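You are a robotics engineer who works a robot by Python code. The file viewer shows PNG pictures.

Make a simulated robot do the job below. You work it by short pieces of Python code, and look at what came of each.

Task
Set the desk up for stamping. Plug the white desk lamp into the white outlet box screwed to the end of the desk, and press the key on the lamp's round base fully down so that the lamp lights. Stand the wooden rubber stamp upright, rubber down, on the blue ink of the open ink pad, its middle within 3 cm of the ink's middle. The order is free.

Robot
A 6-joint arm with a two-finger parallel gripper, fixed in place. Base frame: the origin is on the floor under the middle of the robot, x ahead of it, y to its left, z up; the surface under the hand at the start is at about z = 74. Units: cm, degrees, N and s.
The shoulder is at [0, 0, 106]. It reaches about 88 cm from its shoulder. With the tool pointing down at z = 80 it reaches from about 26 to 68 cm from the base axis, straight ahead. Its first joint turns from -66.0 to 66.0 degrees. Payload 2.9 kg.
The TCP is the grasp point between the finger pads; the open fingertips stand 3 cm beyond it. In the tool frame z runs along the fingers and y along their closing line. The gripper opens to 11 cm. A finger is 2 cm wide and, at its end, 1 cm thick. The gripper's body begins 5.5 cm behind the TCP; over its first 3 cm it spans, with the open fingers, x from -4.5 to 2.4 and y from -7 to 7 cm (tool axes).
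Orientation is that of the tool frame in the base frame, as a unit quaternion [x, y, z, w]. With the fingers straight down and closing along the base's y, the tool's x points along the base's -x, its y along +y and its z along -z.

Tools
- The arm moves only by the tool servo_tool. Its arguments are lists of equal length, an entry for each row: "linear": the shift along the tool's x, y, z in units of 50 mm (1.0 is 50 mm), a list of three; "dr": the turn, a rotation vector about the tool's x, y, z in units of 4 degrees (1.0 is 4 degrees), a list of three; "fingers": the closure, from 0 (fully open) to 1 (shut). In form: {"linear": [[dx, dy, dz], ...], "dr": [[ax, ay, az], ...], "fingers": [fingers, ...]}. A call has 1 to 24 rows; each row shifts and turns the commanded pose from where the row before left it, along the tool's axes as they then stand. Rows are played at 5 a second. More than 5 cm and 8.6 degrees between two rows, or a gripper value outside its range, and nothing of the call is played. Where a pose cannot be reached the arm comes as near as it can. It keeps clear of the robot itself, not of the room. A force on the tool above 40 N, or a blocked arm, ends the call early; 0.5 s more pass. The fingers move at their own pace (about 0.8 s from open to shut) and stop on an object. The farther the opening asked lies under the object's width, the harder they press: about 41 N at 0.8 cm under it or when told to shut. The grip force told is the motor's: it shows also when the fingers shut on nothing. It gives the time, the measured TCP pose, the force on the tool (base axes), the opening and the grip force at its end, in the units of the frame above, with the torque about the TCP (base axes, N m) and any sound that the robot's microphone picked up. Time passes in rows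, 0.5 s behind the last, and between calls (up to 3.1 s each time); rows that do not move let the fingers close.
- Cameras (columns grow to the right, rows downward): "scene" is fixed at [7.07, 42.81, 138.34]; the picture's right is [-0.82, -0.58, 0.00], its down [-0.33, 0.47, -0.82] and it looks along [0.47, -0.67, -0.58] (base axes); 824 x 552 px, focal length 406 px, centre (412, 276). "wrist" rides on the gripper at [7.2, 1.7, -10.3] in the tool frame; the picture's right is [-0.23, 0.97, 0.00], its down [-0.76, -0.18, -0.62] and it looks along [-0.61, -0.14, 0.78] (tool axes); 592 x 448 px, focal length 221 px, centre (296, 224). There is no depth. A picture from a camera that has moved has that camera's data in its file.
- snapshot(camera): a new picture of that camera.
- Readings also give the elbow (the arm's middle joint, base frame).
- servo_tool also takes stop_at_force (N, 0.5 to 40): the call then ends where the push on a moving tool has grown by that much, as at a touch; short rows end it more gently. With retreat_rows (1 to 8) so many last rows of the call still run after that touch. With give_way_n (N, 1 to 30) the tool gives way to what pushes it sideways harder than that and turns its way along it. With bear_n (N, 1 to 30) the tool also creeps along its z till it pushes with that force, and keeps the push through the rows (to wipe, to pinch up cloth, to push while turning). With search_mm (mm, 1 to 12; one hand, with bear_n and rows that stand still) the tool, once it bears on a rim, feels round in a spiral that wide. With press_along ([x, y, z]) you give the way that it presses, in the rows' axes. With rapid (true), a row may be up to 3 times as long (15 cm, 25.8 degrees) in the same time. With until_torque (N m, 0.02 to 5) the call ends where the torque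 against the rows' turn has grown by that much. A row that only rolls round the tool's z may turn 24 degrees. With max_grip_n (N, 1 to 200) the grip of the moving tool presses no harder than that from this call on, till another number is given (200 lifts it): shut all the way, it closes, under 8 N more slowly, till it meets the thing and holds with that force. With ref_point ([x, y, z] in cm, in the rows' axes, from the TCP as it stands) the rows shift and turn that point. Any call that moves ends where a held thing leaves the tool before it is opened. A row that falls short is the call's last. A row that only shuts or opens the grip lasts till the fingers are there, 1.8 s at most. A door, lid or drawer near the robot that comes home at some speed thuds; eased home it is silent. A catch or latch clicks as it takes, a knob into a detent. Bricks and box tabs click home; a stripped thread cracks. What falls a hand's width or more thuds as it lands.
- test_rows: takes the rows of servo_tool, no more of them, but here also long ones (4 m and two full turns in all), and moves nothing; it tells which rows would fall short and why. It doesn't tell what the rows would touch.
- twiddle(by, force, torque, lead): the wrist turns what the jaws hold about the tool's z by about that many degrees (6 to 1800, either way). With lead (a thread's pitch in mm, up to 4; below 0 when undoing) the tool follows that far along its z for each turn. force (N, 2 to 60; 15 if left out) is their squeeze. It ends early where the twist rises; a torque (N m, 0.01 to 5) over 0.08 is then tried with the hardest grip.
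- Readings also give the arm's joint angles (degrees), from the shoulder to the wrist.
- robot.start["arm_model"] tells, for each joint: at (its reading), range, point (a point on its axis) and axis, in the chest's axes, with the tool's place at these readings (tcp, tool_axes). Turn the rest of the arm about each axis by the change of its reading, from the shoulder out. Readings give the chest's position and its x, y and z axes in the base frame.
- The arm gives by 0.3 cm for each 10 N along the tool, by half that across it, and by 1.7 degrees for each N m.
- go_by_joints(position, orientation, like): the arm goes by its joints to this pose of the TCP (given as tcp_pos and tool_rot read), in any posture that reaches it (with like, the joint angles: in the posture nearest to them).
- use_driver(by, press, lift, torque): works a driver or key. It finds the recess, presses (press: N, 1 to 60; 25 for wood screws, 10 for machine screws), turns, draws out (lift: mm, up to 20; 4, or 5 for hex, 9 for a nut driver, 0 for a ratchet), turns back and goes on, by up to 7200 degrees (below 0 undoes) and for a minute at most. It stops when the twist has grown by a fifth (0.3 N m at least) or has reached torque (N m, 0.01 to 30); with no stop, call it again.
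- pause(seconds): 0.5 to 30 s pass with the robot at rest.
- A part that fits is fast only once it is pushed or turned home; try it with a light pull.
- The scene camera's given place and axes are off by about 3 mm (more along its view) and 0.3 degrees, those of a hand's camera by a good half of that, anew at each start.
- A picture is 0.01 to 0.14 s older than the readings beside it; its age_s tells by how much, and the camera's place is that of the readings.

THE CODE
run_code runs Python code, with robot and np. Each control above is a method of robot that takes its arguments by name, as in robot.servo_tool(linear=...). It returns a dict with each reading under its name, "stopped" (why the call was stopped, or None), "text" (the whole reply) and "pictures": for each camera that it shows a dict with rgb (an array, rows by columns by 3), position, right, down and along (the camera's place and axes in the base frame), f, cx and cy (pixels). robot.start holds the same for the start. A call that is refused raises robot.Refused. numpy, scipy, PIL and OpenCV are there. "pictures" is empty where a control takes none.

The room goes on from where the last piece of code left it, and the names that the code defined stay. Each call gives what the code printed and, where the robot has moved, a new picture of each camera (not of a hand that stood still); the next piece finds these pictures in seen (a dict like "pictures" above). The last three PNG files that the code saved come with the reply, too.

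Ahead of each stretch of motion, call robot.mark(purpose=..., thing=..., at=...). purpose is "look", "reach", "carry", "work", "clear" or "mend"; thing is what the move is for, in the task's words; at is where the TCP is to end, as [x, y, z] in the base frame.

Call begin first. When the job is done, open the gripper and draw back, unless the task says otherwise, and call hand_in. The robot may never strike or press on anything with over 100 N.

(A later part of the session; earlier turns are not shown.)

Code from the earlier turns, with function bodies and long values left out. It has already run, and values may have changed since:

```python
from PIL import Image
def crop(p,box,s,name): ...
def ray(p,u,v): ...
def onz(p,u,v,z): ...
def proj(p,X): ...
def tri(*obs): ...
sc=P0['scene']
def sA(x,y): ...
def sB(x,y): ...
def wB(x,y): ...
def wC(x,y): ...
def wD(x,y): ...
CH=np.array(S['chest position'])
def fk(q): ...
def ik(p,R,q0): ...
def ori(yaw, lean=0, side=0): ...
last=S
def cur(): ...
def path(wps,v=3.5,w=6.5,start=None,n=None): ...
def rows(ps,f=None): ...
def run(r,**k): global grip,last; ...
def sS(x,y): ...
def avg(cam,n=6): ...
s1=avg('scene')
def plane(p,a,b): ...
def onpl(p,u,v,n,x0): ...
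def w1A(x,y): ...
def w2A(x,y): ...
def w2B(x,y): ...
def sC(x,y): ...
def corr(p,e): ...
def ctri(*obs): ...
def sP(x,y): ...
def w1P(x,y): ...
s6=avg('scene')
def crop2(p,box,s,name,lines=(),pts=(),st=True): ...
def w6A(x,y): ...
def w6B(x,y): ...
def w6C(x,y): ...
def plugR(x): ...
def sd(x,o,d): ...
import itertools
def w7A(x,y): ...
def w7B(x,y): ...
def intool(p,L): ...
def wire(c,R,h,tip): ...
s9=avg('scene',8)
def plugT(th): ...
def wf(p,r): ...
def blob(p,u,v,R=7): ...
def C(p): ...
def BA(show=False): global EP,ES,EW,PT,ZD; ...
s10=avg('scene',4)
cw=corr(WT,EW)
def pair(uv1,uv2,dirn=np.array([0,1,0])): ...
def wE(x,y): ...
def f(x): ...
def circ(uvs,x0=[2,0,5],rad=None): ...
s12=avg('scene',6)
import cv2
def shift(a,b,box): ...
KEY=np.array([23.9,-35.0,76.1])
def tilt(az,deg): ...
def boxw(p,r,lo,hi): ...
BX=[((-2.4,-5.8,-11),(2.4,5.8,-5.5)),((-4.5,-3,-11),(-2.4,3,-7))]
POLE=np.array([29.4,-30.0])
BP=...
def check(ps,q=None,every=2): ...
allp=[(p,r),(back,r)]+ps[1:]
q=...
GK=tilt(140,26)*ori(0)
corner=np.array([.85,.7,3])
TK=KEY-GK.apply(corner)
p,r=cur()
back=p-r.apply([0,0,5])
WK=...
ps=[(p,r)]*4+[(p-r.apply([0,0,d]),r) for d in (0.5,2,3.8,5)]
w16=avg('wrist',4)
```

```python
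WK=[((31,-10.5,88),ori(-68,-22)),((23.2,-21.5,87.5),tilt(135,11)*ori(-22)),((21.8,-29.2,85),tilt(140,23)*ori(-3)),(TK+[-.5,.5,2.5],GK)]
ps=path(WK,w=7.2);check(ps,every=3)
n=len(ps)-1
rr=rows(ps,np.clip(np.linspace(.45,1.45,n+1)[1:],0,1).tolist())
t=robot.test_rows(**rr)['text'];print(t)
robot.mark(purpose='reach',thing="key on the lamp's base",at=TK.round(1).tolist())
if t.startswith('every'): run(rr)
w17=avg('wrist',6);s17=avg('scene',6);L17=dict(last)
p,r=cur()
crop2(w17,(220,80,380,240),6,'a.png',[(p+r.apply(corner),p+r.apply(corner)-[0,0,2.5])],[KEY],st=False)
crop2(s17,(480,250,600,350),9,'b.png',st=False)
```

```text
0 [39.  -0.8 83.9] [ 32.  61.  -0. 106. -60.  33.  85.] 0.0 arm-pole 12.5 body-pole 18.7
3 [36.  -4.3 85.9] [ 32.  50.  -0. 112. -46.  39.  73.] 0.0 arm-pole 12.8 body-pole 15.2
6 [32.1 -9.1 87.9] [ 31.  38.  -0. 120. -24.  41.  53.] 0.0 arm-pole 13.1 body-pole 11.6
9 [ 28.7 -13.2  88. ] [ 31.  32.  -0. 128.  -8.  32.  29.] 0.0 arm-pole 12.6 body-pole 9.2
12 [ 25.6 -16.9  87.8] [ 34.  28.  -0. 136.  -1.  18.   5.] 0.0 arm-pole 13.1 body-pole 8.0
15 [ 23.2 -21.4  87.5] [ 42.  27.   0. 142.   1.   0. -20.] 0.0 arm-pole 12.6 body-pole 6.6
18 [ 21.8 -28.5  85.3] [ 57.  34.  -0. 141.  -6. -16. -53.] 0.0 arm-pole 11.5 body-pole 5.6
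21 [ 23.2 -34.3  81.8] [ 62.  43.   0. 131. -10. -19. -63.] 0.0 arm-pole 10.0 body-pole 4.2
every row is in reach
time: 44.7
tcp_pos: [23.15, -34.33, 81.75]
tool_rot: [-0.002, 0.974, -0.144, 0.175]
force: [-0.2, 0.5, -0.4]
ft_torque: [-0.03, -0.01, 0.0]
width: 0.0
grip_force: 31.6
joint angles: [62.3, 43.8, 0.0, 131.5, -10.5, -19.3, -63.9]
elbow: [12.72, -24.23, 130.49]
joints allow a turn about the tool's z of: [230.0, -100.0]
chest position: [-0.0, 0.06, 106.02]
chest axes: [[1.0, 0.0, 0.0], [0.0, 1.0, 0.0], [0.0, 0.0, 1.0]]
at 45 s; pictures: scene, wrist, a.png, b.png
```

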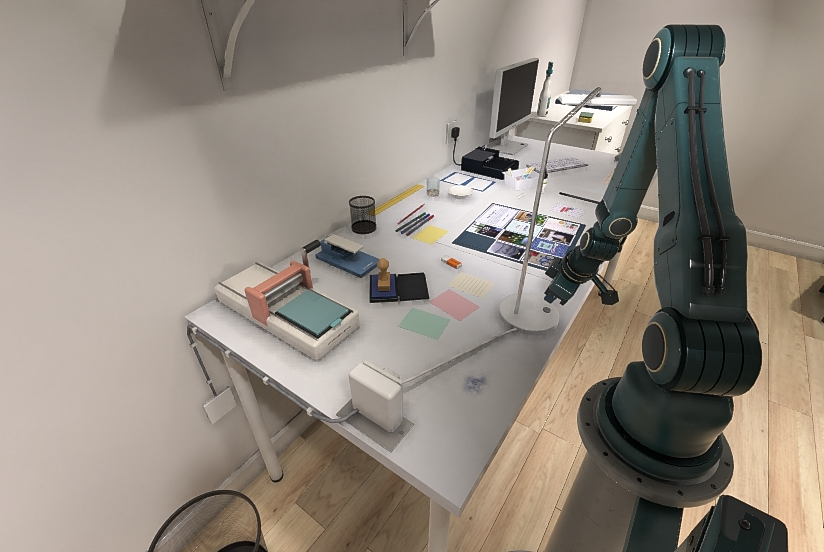

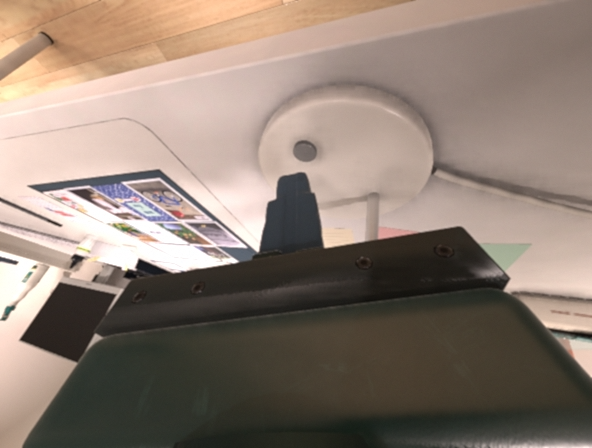

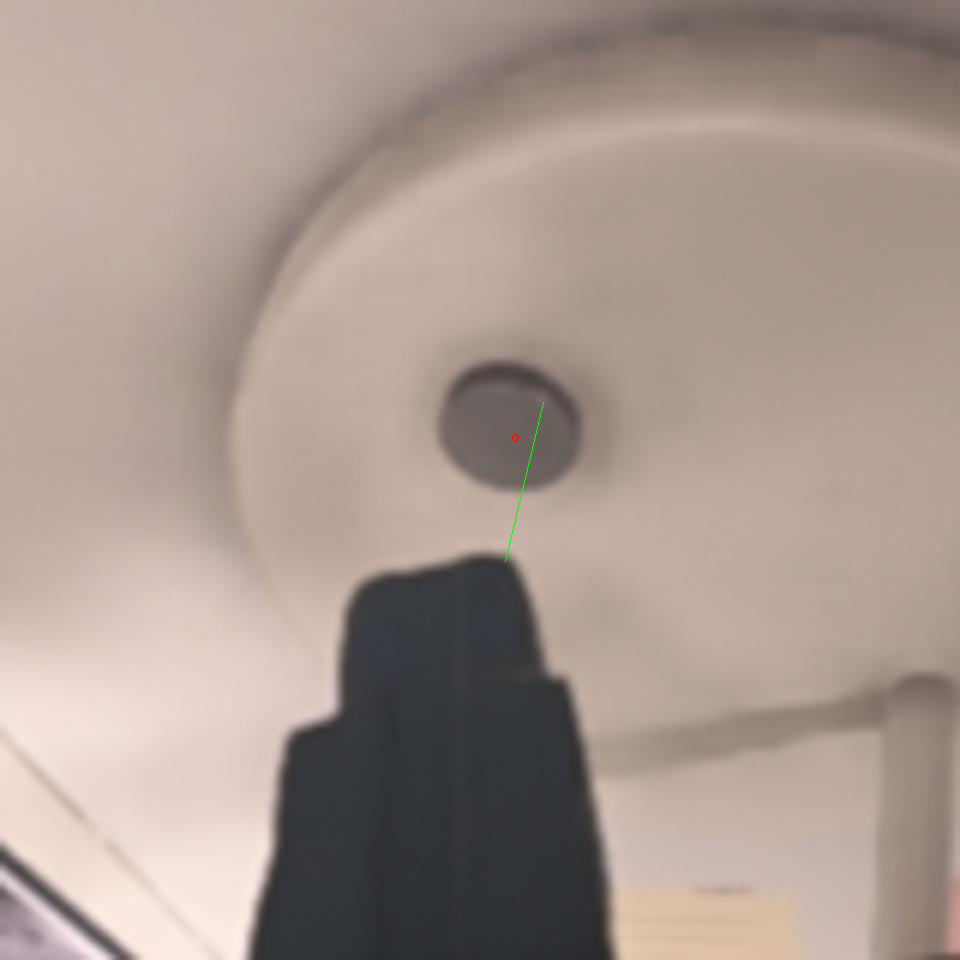

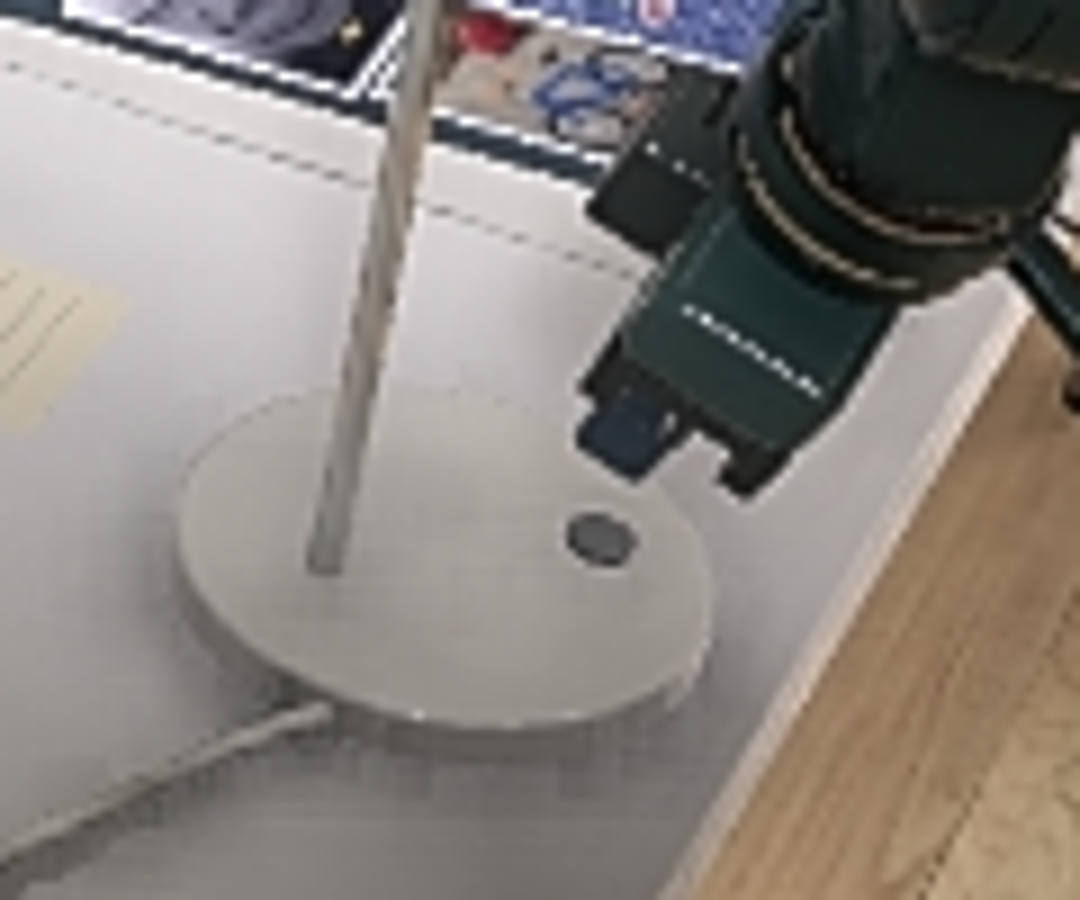

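```python
KEY2=onz(C(w17),220+506/6,80+435/6,76.15);print(KEY2)
p,r=cur()
T=(KEY+KEY2)/2+[-.1,.1,0]-r.apply(corner)
robot.mark(purpose='work',thing="key on the lamp's base",at=(T-[0,0,.3]).round(1).tolist())
pts=[p,(p+T+[0,0,1])/2,T+[0,0,1]]+[T+[0,0,z] for z in(.55,.2,-.1,-.35,-.6,-.85,-1.1,-1.3)]
pts+=[pts[-1]+[0,0,1.2],pts[-1]+[-.5,.5,3.0]]
rr=rows([(x,r) for x in pts]);print(robot.test_rows(**rr)['text'])
run(rr,stop_at_force=12,retreat_rows=2)
s18=avg('scene',6);w18=avg('wrist',4)
d=(s18['rgb'].astype(float)-s17['rgb'])*3+128
Image.fromarray(np.clip(d,0,255).astype(np.uint8)).save('a.png')
```

```text
[ 23.81 -35.09  76.15]
every row is in reach
time: 48.0
tcp_pos: [23.09, -34.13, 81.94]
tool_rot: [-0.001, 0.974, -0.144, 0.175]
force: [0.7, 0.2, 0.4]
ft_torque: [0.02, 0.02, -0.04]
width: 0.0
grip_force: 32.3
joint angles: [62.2, 43.1, 0.0, 131.9, -10.4, -19.1, -63.7]
elbow: [12.72, -24.2, 130.78]
joints allow a turn about the tool's z of: [230.0, -100.0]
a touch in row 9; it went on from row 11
chest position: [-0.0, 0.06, 106.02]
chest axes: [[1.0, 0.0, 0.0], [0.0, 1.0, 0.0], [0.0, 0.0, 1.0]]
heard: click
at 48 s; pictures: scene, wrist, a.png
```

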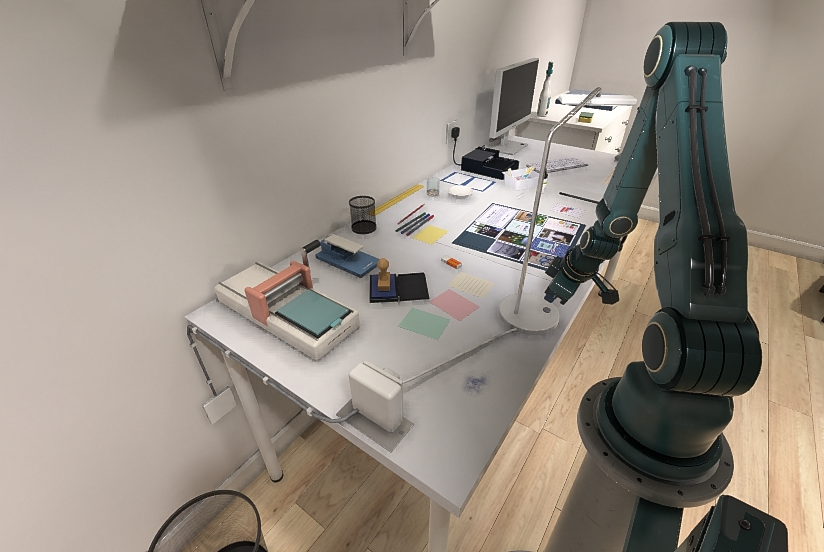

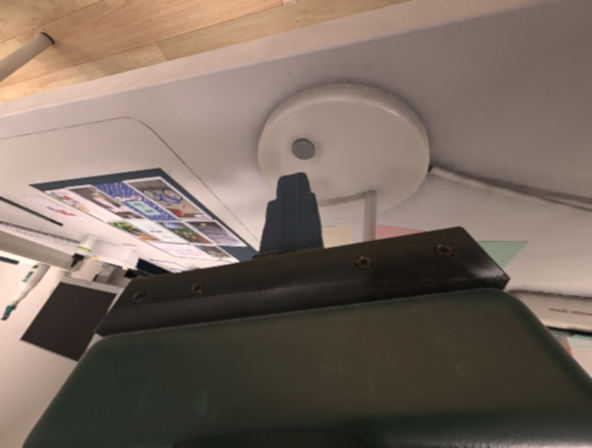

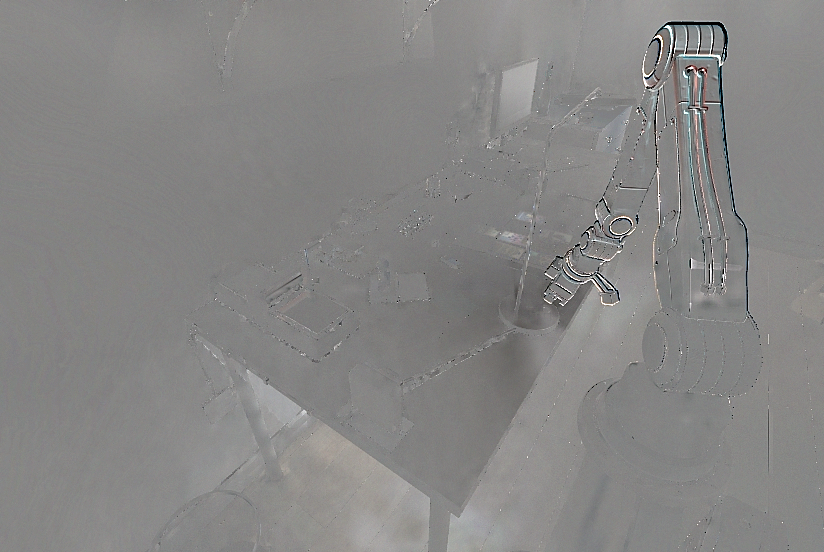

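```python
Image.fromarray(np.hstack([s17['rgb'][50:350,430:680],s18['rgb'][50:350,430:680]])).resize((1500,900),Image.BICUBIC).save('a.png')
Image.fromarray(np.vstack([w17['rgb'][:380],w18['rgb'][:380]])).resize((1184,1520),Image.BICUBIC).save('b.png')
Image.fromarray(np.vstack([s17['rgb'][78:128,545:645],s18['rgb'][78:128,545:645]])).resize((1000,1000),Image.BICUBIC).save('c.png')
for X in [(26,-47,74),(22,-47,74),(24,-60,74),(35,-43,74),(25,-10,74),(60,-35,74),(25,-90,74)]:
    u,v=proj(C(sc),X).astype(int);print(X,u,v,[s['rgb'][v-1:v+2,u-1:u+2].mean((0,1)).round(0) for s in(sc,s1,s12,s17,s18)])
```

```text
(26, -47, 74) 554 288 [array([189., 183., 183.]), array([189., 184., 183.]), array([167., 162., 159.]), array([45., 56., 55.]), array([44., 56., 55.])]
(22, -47, 74) 569 294 [array([178., 172., 170.]), array([177., 170., 169.]), array([169., 162., 161.]), array([55., 64., 63.]), array([41., 52., 49.])]
(24, -60, 74) 577 268 [array([204., 198., 195.]), array([200., 194., 191.]), array([209., 203., 201.]), array([25., 31., 28.]), array([23., 28., 26.])]
(35, -43, 74) 515 284 [array([182., 177., 178.]), array([182., 178., 178.]), array([186., 181., 182.]), array([191., 187., 188.]), array([182., 177., 178.])]
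(25, -10, 74) 494 382 [array([133., 128., 121.]), array([116., 111., 104.]), array([131., 127., 121.]), array([136., 131., 124.]), array([132., 127., 120.])]
(60, -35, 74) 420 267 [array([180., 174., 172.]), array([179., 173., 171.]), array([182., 178., 176.]), array([183., 177., 176.]), array([180., 175., 172.])]
(25, -90, 74) 603 225 [array([199., 193., 188.]), array([197., 190., 186.]), array([57., 79., 80.]), array([55., 70., 71.]), array([45., 59., 59.])]
at 48 s; pictures: a.png, b.png, c.png
```

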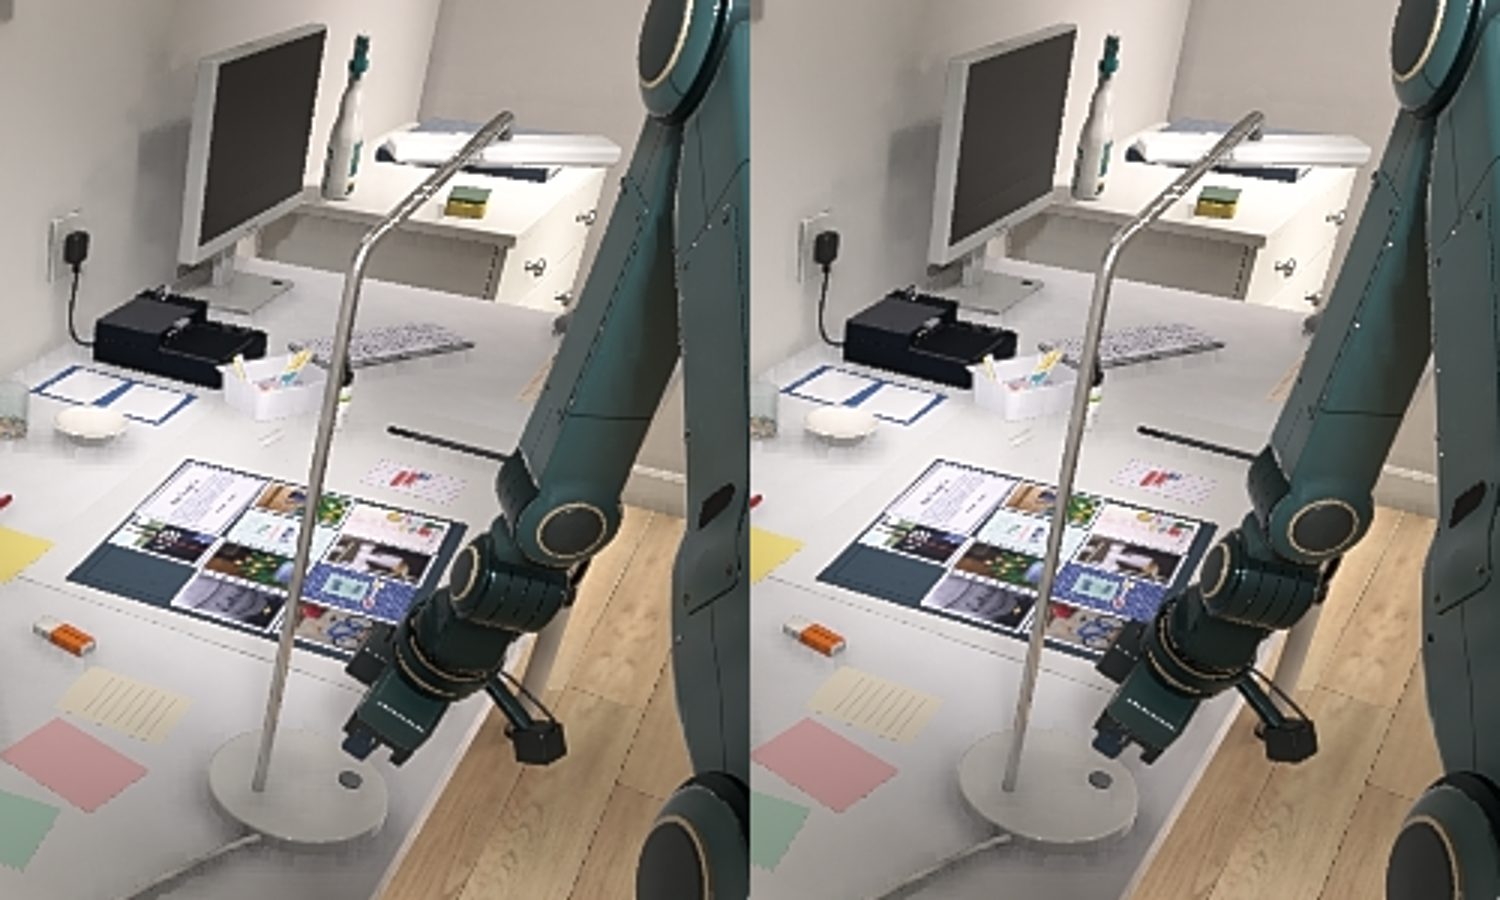

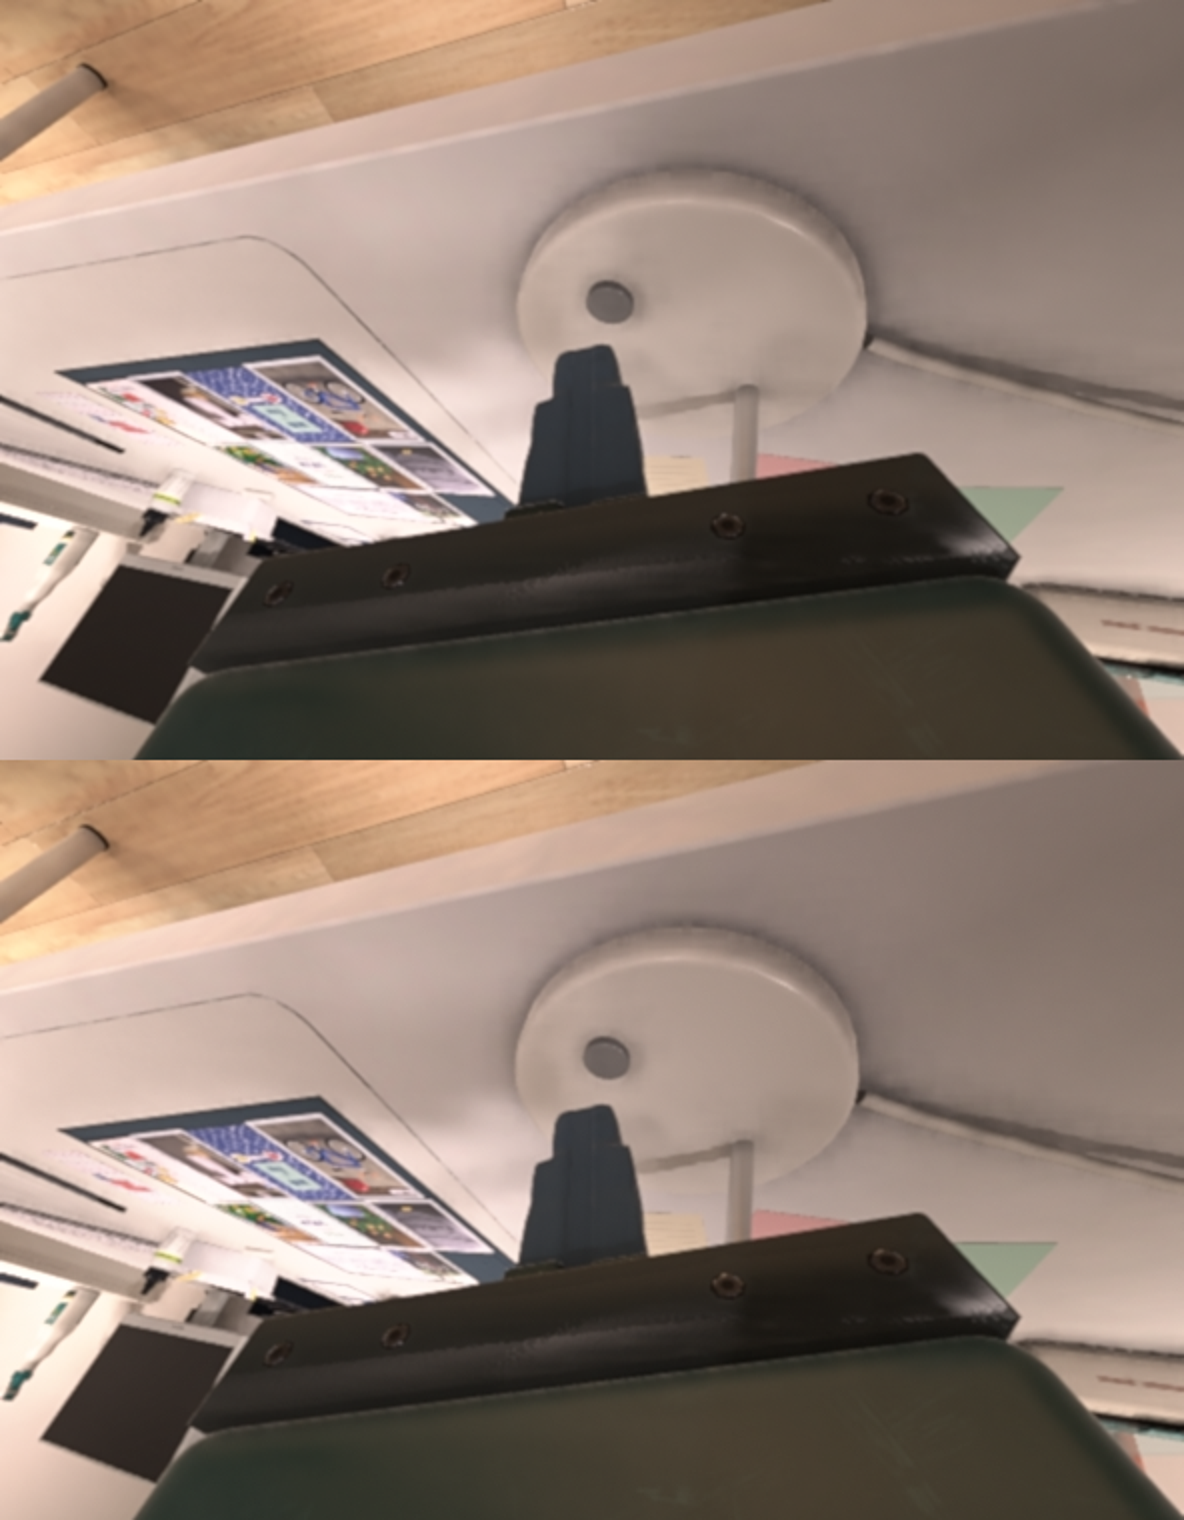

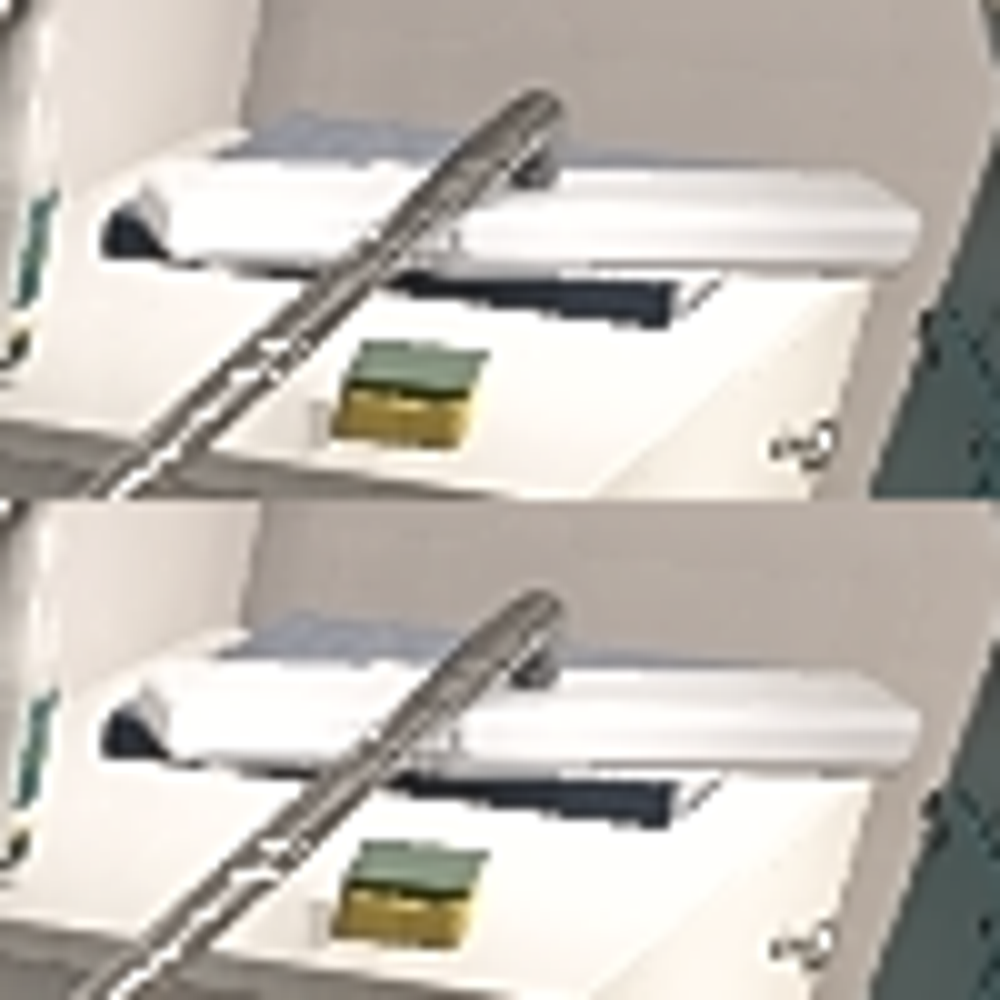

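```python
mask=np.ones((448,592),np.uint8)
cv2.fillPoly(mask,[np.array([(24,448),(100,340),(96,335),(132,278),(145,268),(205,190),(225,210),(205,265),(410,232),(378,155),(395,152),(480,222),(522,278),(530,305),(592,405),(592,448)])],0)
mask[[0,-1]]=0;mask[:,[0,-1]]=0
DT=cv2.distanceTransform(mask,cv2.DIST_L2,3)
HEAD=np.array([[26,-44.5,120.5],[22,-47,120.5],[30,-42,120.5]])
p,r=cur();res=[]
for X in itertools.product((23,26,29),(-22,-18,-14,-10),(94,98,102,106)):
  for az in(90,105,120,135):
    for ln in(26,32,38,44,50):
      for yaw in(-45,-30,-15,0):
        R_=tilt(az,ln)*ori(yaw);Xt=R_.inv().apply(HEAD-X)
        if ((Xt-cw['position'])@cw['along']).min()<1: continue
        uv=np.array([proj(cw,x) for x in Xt])
        if (uv<0).any() or (uv>=[592,448]).any(): continue
        m=DT[uv[:,1].astype(int),uv[:,0].astype(int)].min()
        d=HEAD[0]-(X+R_.apply(cw['position']));el=np.degrees(np.arcsin(d[2]/np.linalg.norm(d)))
        W=X-R_.apply([0,0,20.1])
        if m>8 and el>18 and np.linalg.norm(W-CH)>25: res.append((np.degrees((r.inv()*R_).magnitude())/2+np.linalg.norm(X-p),X,az,ln,yaw,round(el),uv[0].round(),round(m)))
res.sort(key=lambda x:x[0])
for x in res[:12]:
    q,e=ik(np.array(x[1]),tilt(x[2],x[3])*ori(x[4]),np.array(last['joint angles']));print(x,q.round(0))
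```

```text
(np.float64(40.43586456646022), (26, -22, 102), 90, 44, -15, 22, array([ 51., 305.]), 9) [  8.  12.   0. 140.  45.  14. -10.]
(np.float64(42.03017907658078), (26, -18, 98), 90, 50, -15, 26, array([ 52., 290.]), 22) [ -5.  23.   0. 145.  51.  11.   9.]
(np.float64(42.718264679697675), (26, -18, 102), 90, 44, -15, 20, array([ 58., 290.]), 16) [ -1.  12.  -0. 142.  47.  19.  -4.]
(np.float64(42.755827899796444), (29, -18, 102), 105, 50, -15, 23, array([ 59., 268.]), 18) [ -3.  14.   0. 145.  49.   5.   6.]
(np.float64(43.25888187940185), (29, -22, 102), 90, 50, -15, 24, array([ 47., 265.]), 13) [  4.  19.   0. 136.  52.  13.  -7.]
(np.float64(43.930736600347615), (29, -22, 106), 105, 50, -15, 20, array([ 81., 253.]), 11) [  6.   7.  -0. 140.  46.   6.  -8.]
(np.float64(44.014825286427495), (29, -18, 106), 120, 50, -15, 19, array([ 72., 264.]), 15) [  2.   0.   0. 148.  40.  -0.   1.]
(np.float64(44.98770224142591), (26, -18, 102), 90, 50, -15, 21, array([ 82., 266.]), 12) [ -5.  15.  -0. 143.  53.  17.   1.]
(np.float64(44.998508876000116), (26, -14, 98), 90, 50, -15, 24, array([ 61., 276.]), 27) [-13.  23.  -0. 146.  51.  18.  14.]
(np.float64(45.372127512180455), (29, -14, 102), 105, 50, -15, 21, array([ 63., 255.]), 26) [-13.  14.   0. 145.  51.  12.  12.]
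(np.float64(45.38092339388141), (26, -14, 102), 90, 44, -15, 18, array([ 63., 278.]), 22) [-10.  12.   0. 142.  49.  25.   3.]
(np.float64(45.49348458105149), (29, -18, 102), 90, 50, -15, 21, array([ 58., 252.]), 27) [ -4.  18.   0. 138.  54.  19.  -2.]
at 48 s; pictures: none, as the robot has not moved
```

```python
BP=np.vstack([BP,[[x,y,z] for x in(-1,1) for y in(-1,1) for z in(0,3)]])
F=np.array([27.5,-17,102]);GF=tilt(90,46)*ori(-15)
ps=path([((22,-28.5,86.5),tilt(135,24)*ori(-2)),((23.5,-22,94.5),tilt(105,28)*ori(-8)),(F,GF)],v=3,w=5)
check(ps,every=1);n=len(ps)-1
fg=np.clip(np.linspace(2.3,0,n),0,1)
for (p_,r_),g in zip(ps[1:],fg):
    w=5.5*(1-g)+1.5;P=p_+r_.apply([[x,y,z] for x in(-1,1) for y in(-w,w) for z in(-6,0,3)]);print(round(g,2),np.linalg.norm(P[:,:2]-POLE,axis=1).min().round(1),end='; ')
rr=rows(ps,fg.tolist());t=robot.test_rows(**rr)['text'];print(t)
```

```text
0 [ 23.1 -34.1  81.9] [ 62.  43.   0. 132. -10. -19. -64.] 0.0 arm-pole 10.1 body-pole 4.4
1 [ 22.8 -33.4  82.5] [ 62.  42.   0. 133. -10. -19. -63.] 0.0 arm-pole 10.2 body-pole 4.6
2 [ 22.4 -31.7  83.7] [ 60.  39.  -0. 137.  -8. -20. -61.] 0.0 arm-pole 10.6 body-pole 5.0
3 [ 22.1 -29.7  85.4] [ 58.  35.  -0. 140.  -6. -19. -57.] 0.0 arm-pole 11.2 body-pole 5.3
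4 [ 22.  -27.8  87.2] [ 53.  30.   0. 143.  -2. -18. -51.] 0.0 arm-pole 11.8 body-pole 5.4
5 [ 22.3 -26.   89.3] [ 46.  25.  -0. 146.   4. -16. -42.] 0.0 arm-pole 12.5 body-pole 5.9
6 [ 22.7 -24.3  91.4] [ 38.  21.   0. 147.  11. -11. -33.] 0.0 arm-pole 13.3 body-pole 6.4
7 [ 23.2 -22.7  93.5] [ 31.  17.  -0. 147.  17.  -5. -25.] 0.0 arm-pole 14.3 body-pole 7.0
8 [ 23.8 -21.4  95.4] [ 23.  14.  -0. 147.  24.   0. -18.] 0.0 arm-pole 15.5 body-pole 7.7
9 [ 24.5 -20.1  97.1] [ 15.  12.  -0. 147.  31.   5. -12.] 0.0 arm-pole 17.0 body-pole 8.3
10 [ 25.3 -19.   98.8] [  7.  12.  -0. 145.  37.  10.  -7.] 0.0 arm-pole 18.3 body-pole 8.9
11 [ 26.3 -18.  100.4] [  1.  13.   0. 143.  43.  15.  -3.] 0.0 arm-pole 19.6 body-pole 9.4
12 [ 27.1 -17.3 101.5] [ -3.  14.   0. 141.  48.  19.  -2.] 0.0 arm-pole 20.6 body-pole 9.9
13 [ 27.5 -17.  102. ] [ -4.  14.  -0. 140.  50.  21.  -2.] 0.0 arm-pole 21.0 body-pole 10.1
1.0 5.3; 1.0 5.1; 1.0 5.4; 1.0 5.7; 1.0 5.8; 1.0 6.2; 1.0 6.8; 0.96 7.2; 0.77 7.2; 0.57 7.1; 0.38 7.1; 0.19 6.9; 0.0 6.6; would fall short: row 6, 8, 9 (row 6: joint 3 at its end (1 is at the shoulder); short by 1.7 cm and 2.0 degrees; another posture of the arm reaches the last pose)
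at 48 s; pictures: scene, wrist
```

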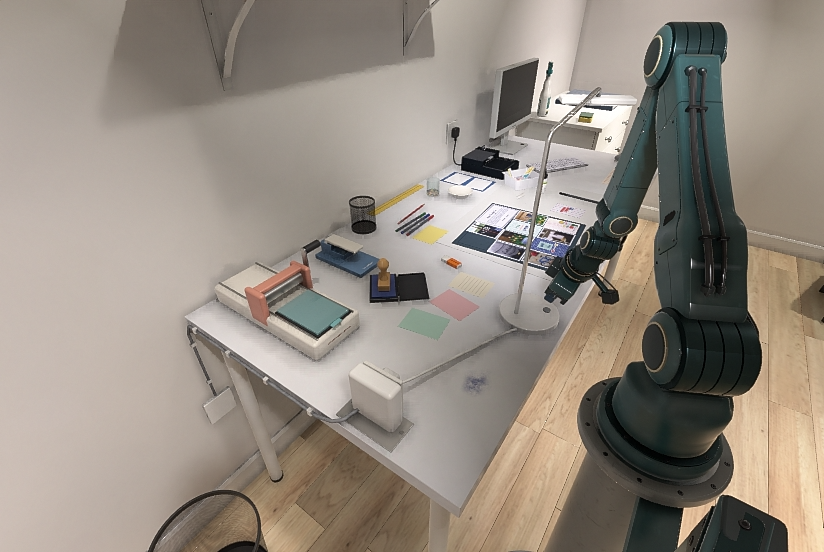

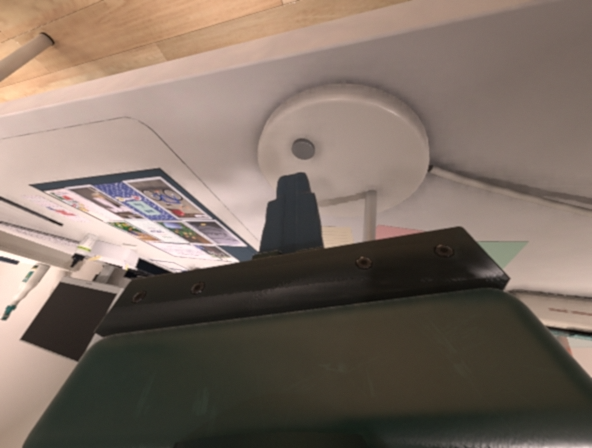

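```python
ps=path([((22.6,-29,86.5),tilt(132,21)*ori(-2)),((25,-22.5,94.5),tilt(95,25)*ori(-8)),(F,GF)],v=3,w=5)
check(ps,every=1);n=len(ps)-1
fg=np.clip(np.linspace(2.3,0,n),0,1)
rr=rows(ps,fg.tolist());t=robot.test_rows(**rr)['text'];print(t)
if t.startswith('every'):
    robot.mark(purpose='clear',thing="key on the lamp's base",at=F.tolist())
    run(rr)
    w19=avg('wrist',6);s19=avg('scene',6)
    crop2(w19,(0,190,180,380),6,'a.png',st=False)
    d=(s19['rgb'].astype(float)-s1['rgb'])*3+128
    Image.fromarray(np.clip(d,0,255).astype(np.uint8)).save('b.png')
```

```text
0 [ 23.1 -34.1  81.9] [ 62.  43.   0. 132. -10. -19. -64.] 0.0 arm-pole 10.1 body-pole 4.4
1 [ 22.9 -33.4  82.5] [ 61.  42.  -0. 133.  -9. -19. -62.] 0.0 arm-pole 10.1 body-pole 4.4
2 [ 22.7 -31.8  83.9] [ 59.  38.   0. 136.  -7. -17. -59.] 0.0 arm-pole 10.0 body-pole 4.5
3 [ 22.6 -29.8  85.7] [ 55.  34.   0. 138.  -3. -14. -54.] 0.0 arm-pole 10.1 body-pole 4.4
4 [ 22.7 -27.9  87.7] [ 50.  29.   0. 141.   2. -11. -47.] 0.0 arm-pole 10.4 body-pole 4.2
5 [ 23.3 -26.1  89.8] [ 42.  25.  -0. 142.   8.  -7. -38.] 0.0 arm-pole 10.9 body-pole 4.5
6 [ 24.1 -24.4  92. ] [ 35.  21.   0. 142.  14.  -1. -31.] 0.0 arm-pole 11.7 body-pole 4.8
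7 [ 24.8 -22.9  94. ] [ 27.  18.   0. 141.  20.   6. -25.] 0.0 arm-pole 12.7 body-pole 5.1
8 [ 25.4 -21.5  95.8] [ 21.  16.  -0. 141.  26.   9. -19.] 0.0 arm-pole 14.3 body-pole 6.3
9 [ 26.  -20.2  97.5] [ 14.  14.   0. 142.  32.  12. -14.] 0.0 arm-pole 16.1 body-pole 7.6
10 [ 26.5 -19.1  99. ] [  7.  13.   0. 141.  38.  15.  -9.] 0.0 arm-pole 17.8 body-pole 8.5
11 [ 27.  -18.  100.5] [  1.  13.  -0. 141.  44.  18.  -5.] 0.0 arm-pole 19.4 body-pole 9.3
12 [ 27.3 -17.3 101.5] [ -3.  14.   0. 140.  48.  20.  -3.] 0.0 arm-pole 20.5 body-pole 9.8
13 [ 27.5 -17.  102. ] [ -4.  14.   0. 140.  50.  21.  -2.] 0.0 arm-pole 21.0 body-pole 10.1
every row is in reach
time: 51.0
tcp_pos: [27.49, -16.92, 101.96]
tool_rot: [0.118, 0.913, -0.386, 0.053]
force: [-0.3, 0.2, -0.3]
ft_torque: [-0.01, 0.01, 0.0]
width: 10.96
grip_force: 0.0
joint angles: [-4.4, 14.0, 0.0, 140.1, 49.9, 20.5, -1.5]
elbow: [11.78, 0.9, 141.06]
joints allow a turn about the tool's z of: [170.0, -170.0]
chest position: [-0.0, 0.06, 106.02]
chest axes: [[1.0, 0.0, 0.0], [0.0, 1.0, 0.0], [0.0, 0.0, 1.0]]
at 51 s; pictures: scene, wrist, a.png, b.png
```

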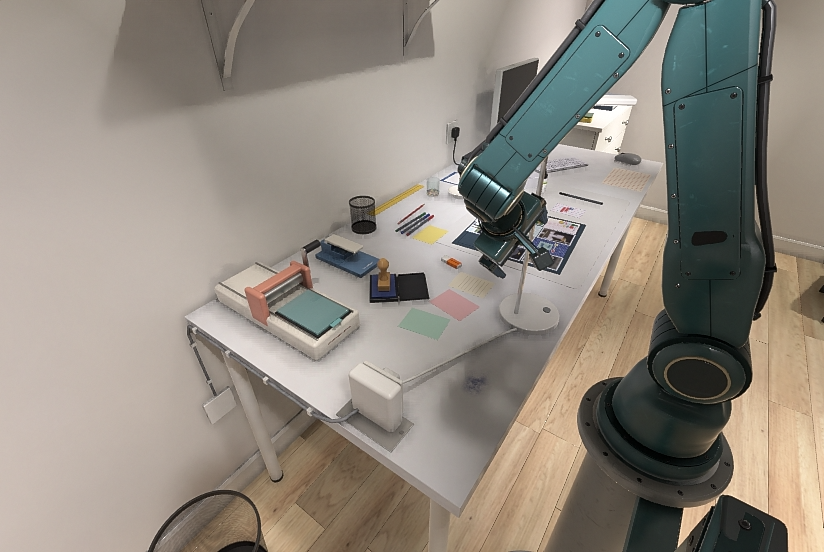

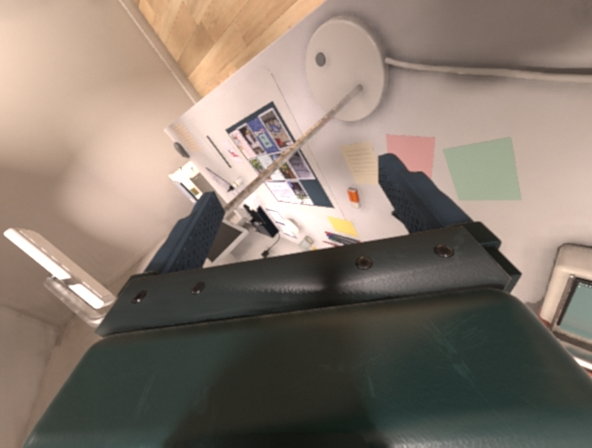

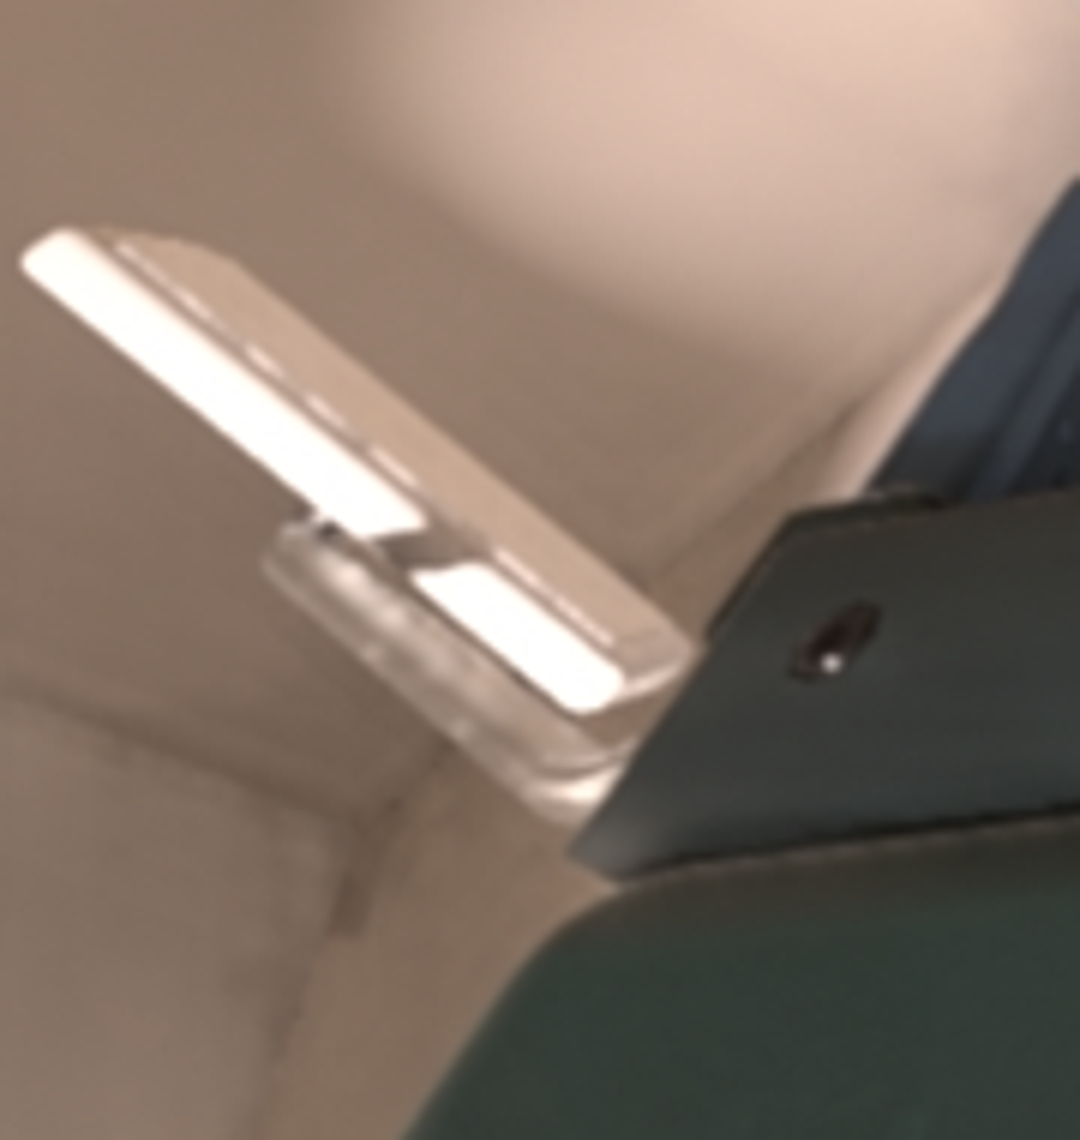

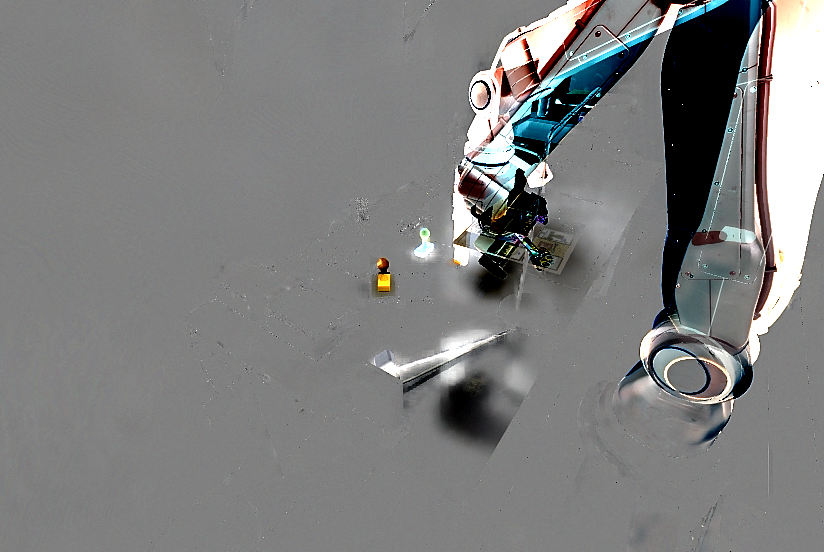

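```python
ims=[np.clip((s['rgb'].astype(float)-s1['rgb'])*4+128,0,255).astype(np.uint8) for s in(sc,s6,s9,s10,s12,s17,s18,s19)]
Image.fromarray(np.vstack([np.hstack(ims[0:2]),np.hstack(ims[2:4])])).save('a.png')
Image.fromarray(np.vstack([np.hstack(ims[4:6]),np.hstack(ims[6:8])])).save('b.png')
crop2(w19,(0,220,125,330),9,'c.png',st=(25,92))
for uv in[(35,238),(60,260),(95,288),(110,299),(60,225),(10,350)]: print(uv,w19['rgb'][uv[1],uv[0]])
```

```text
(35, 238) [196 167 146]
(60, 260) [199 169 148]
(95, 288) [198 169 149]
(110, 299) [178 154 139]
(60, 225) [151 126 109]
(10, 350) [130 111  98]
at 51 s; pictures: a.png, b.png, c.png
```

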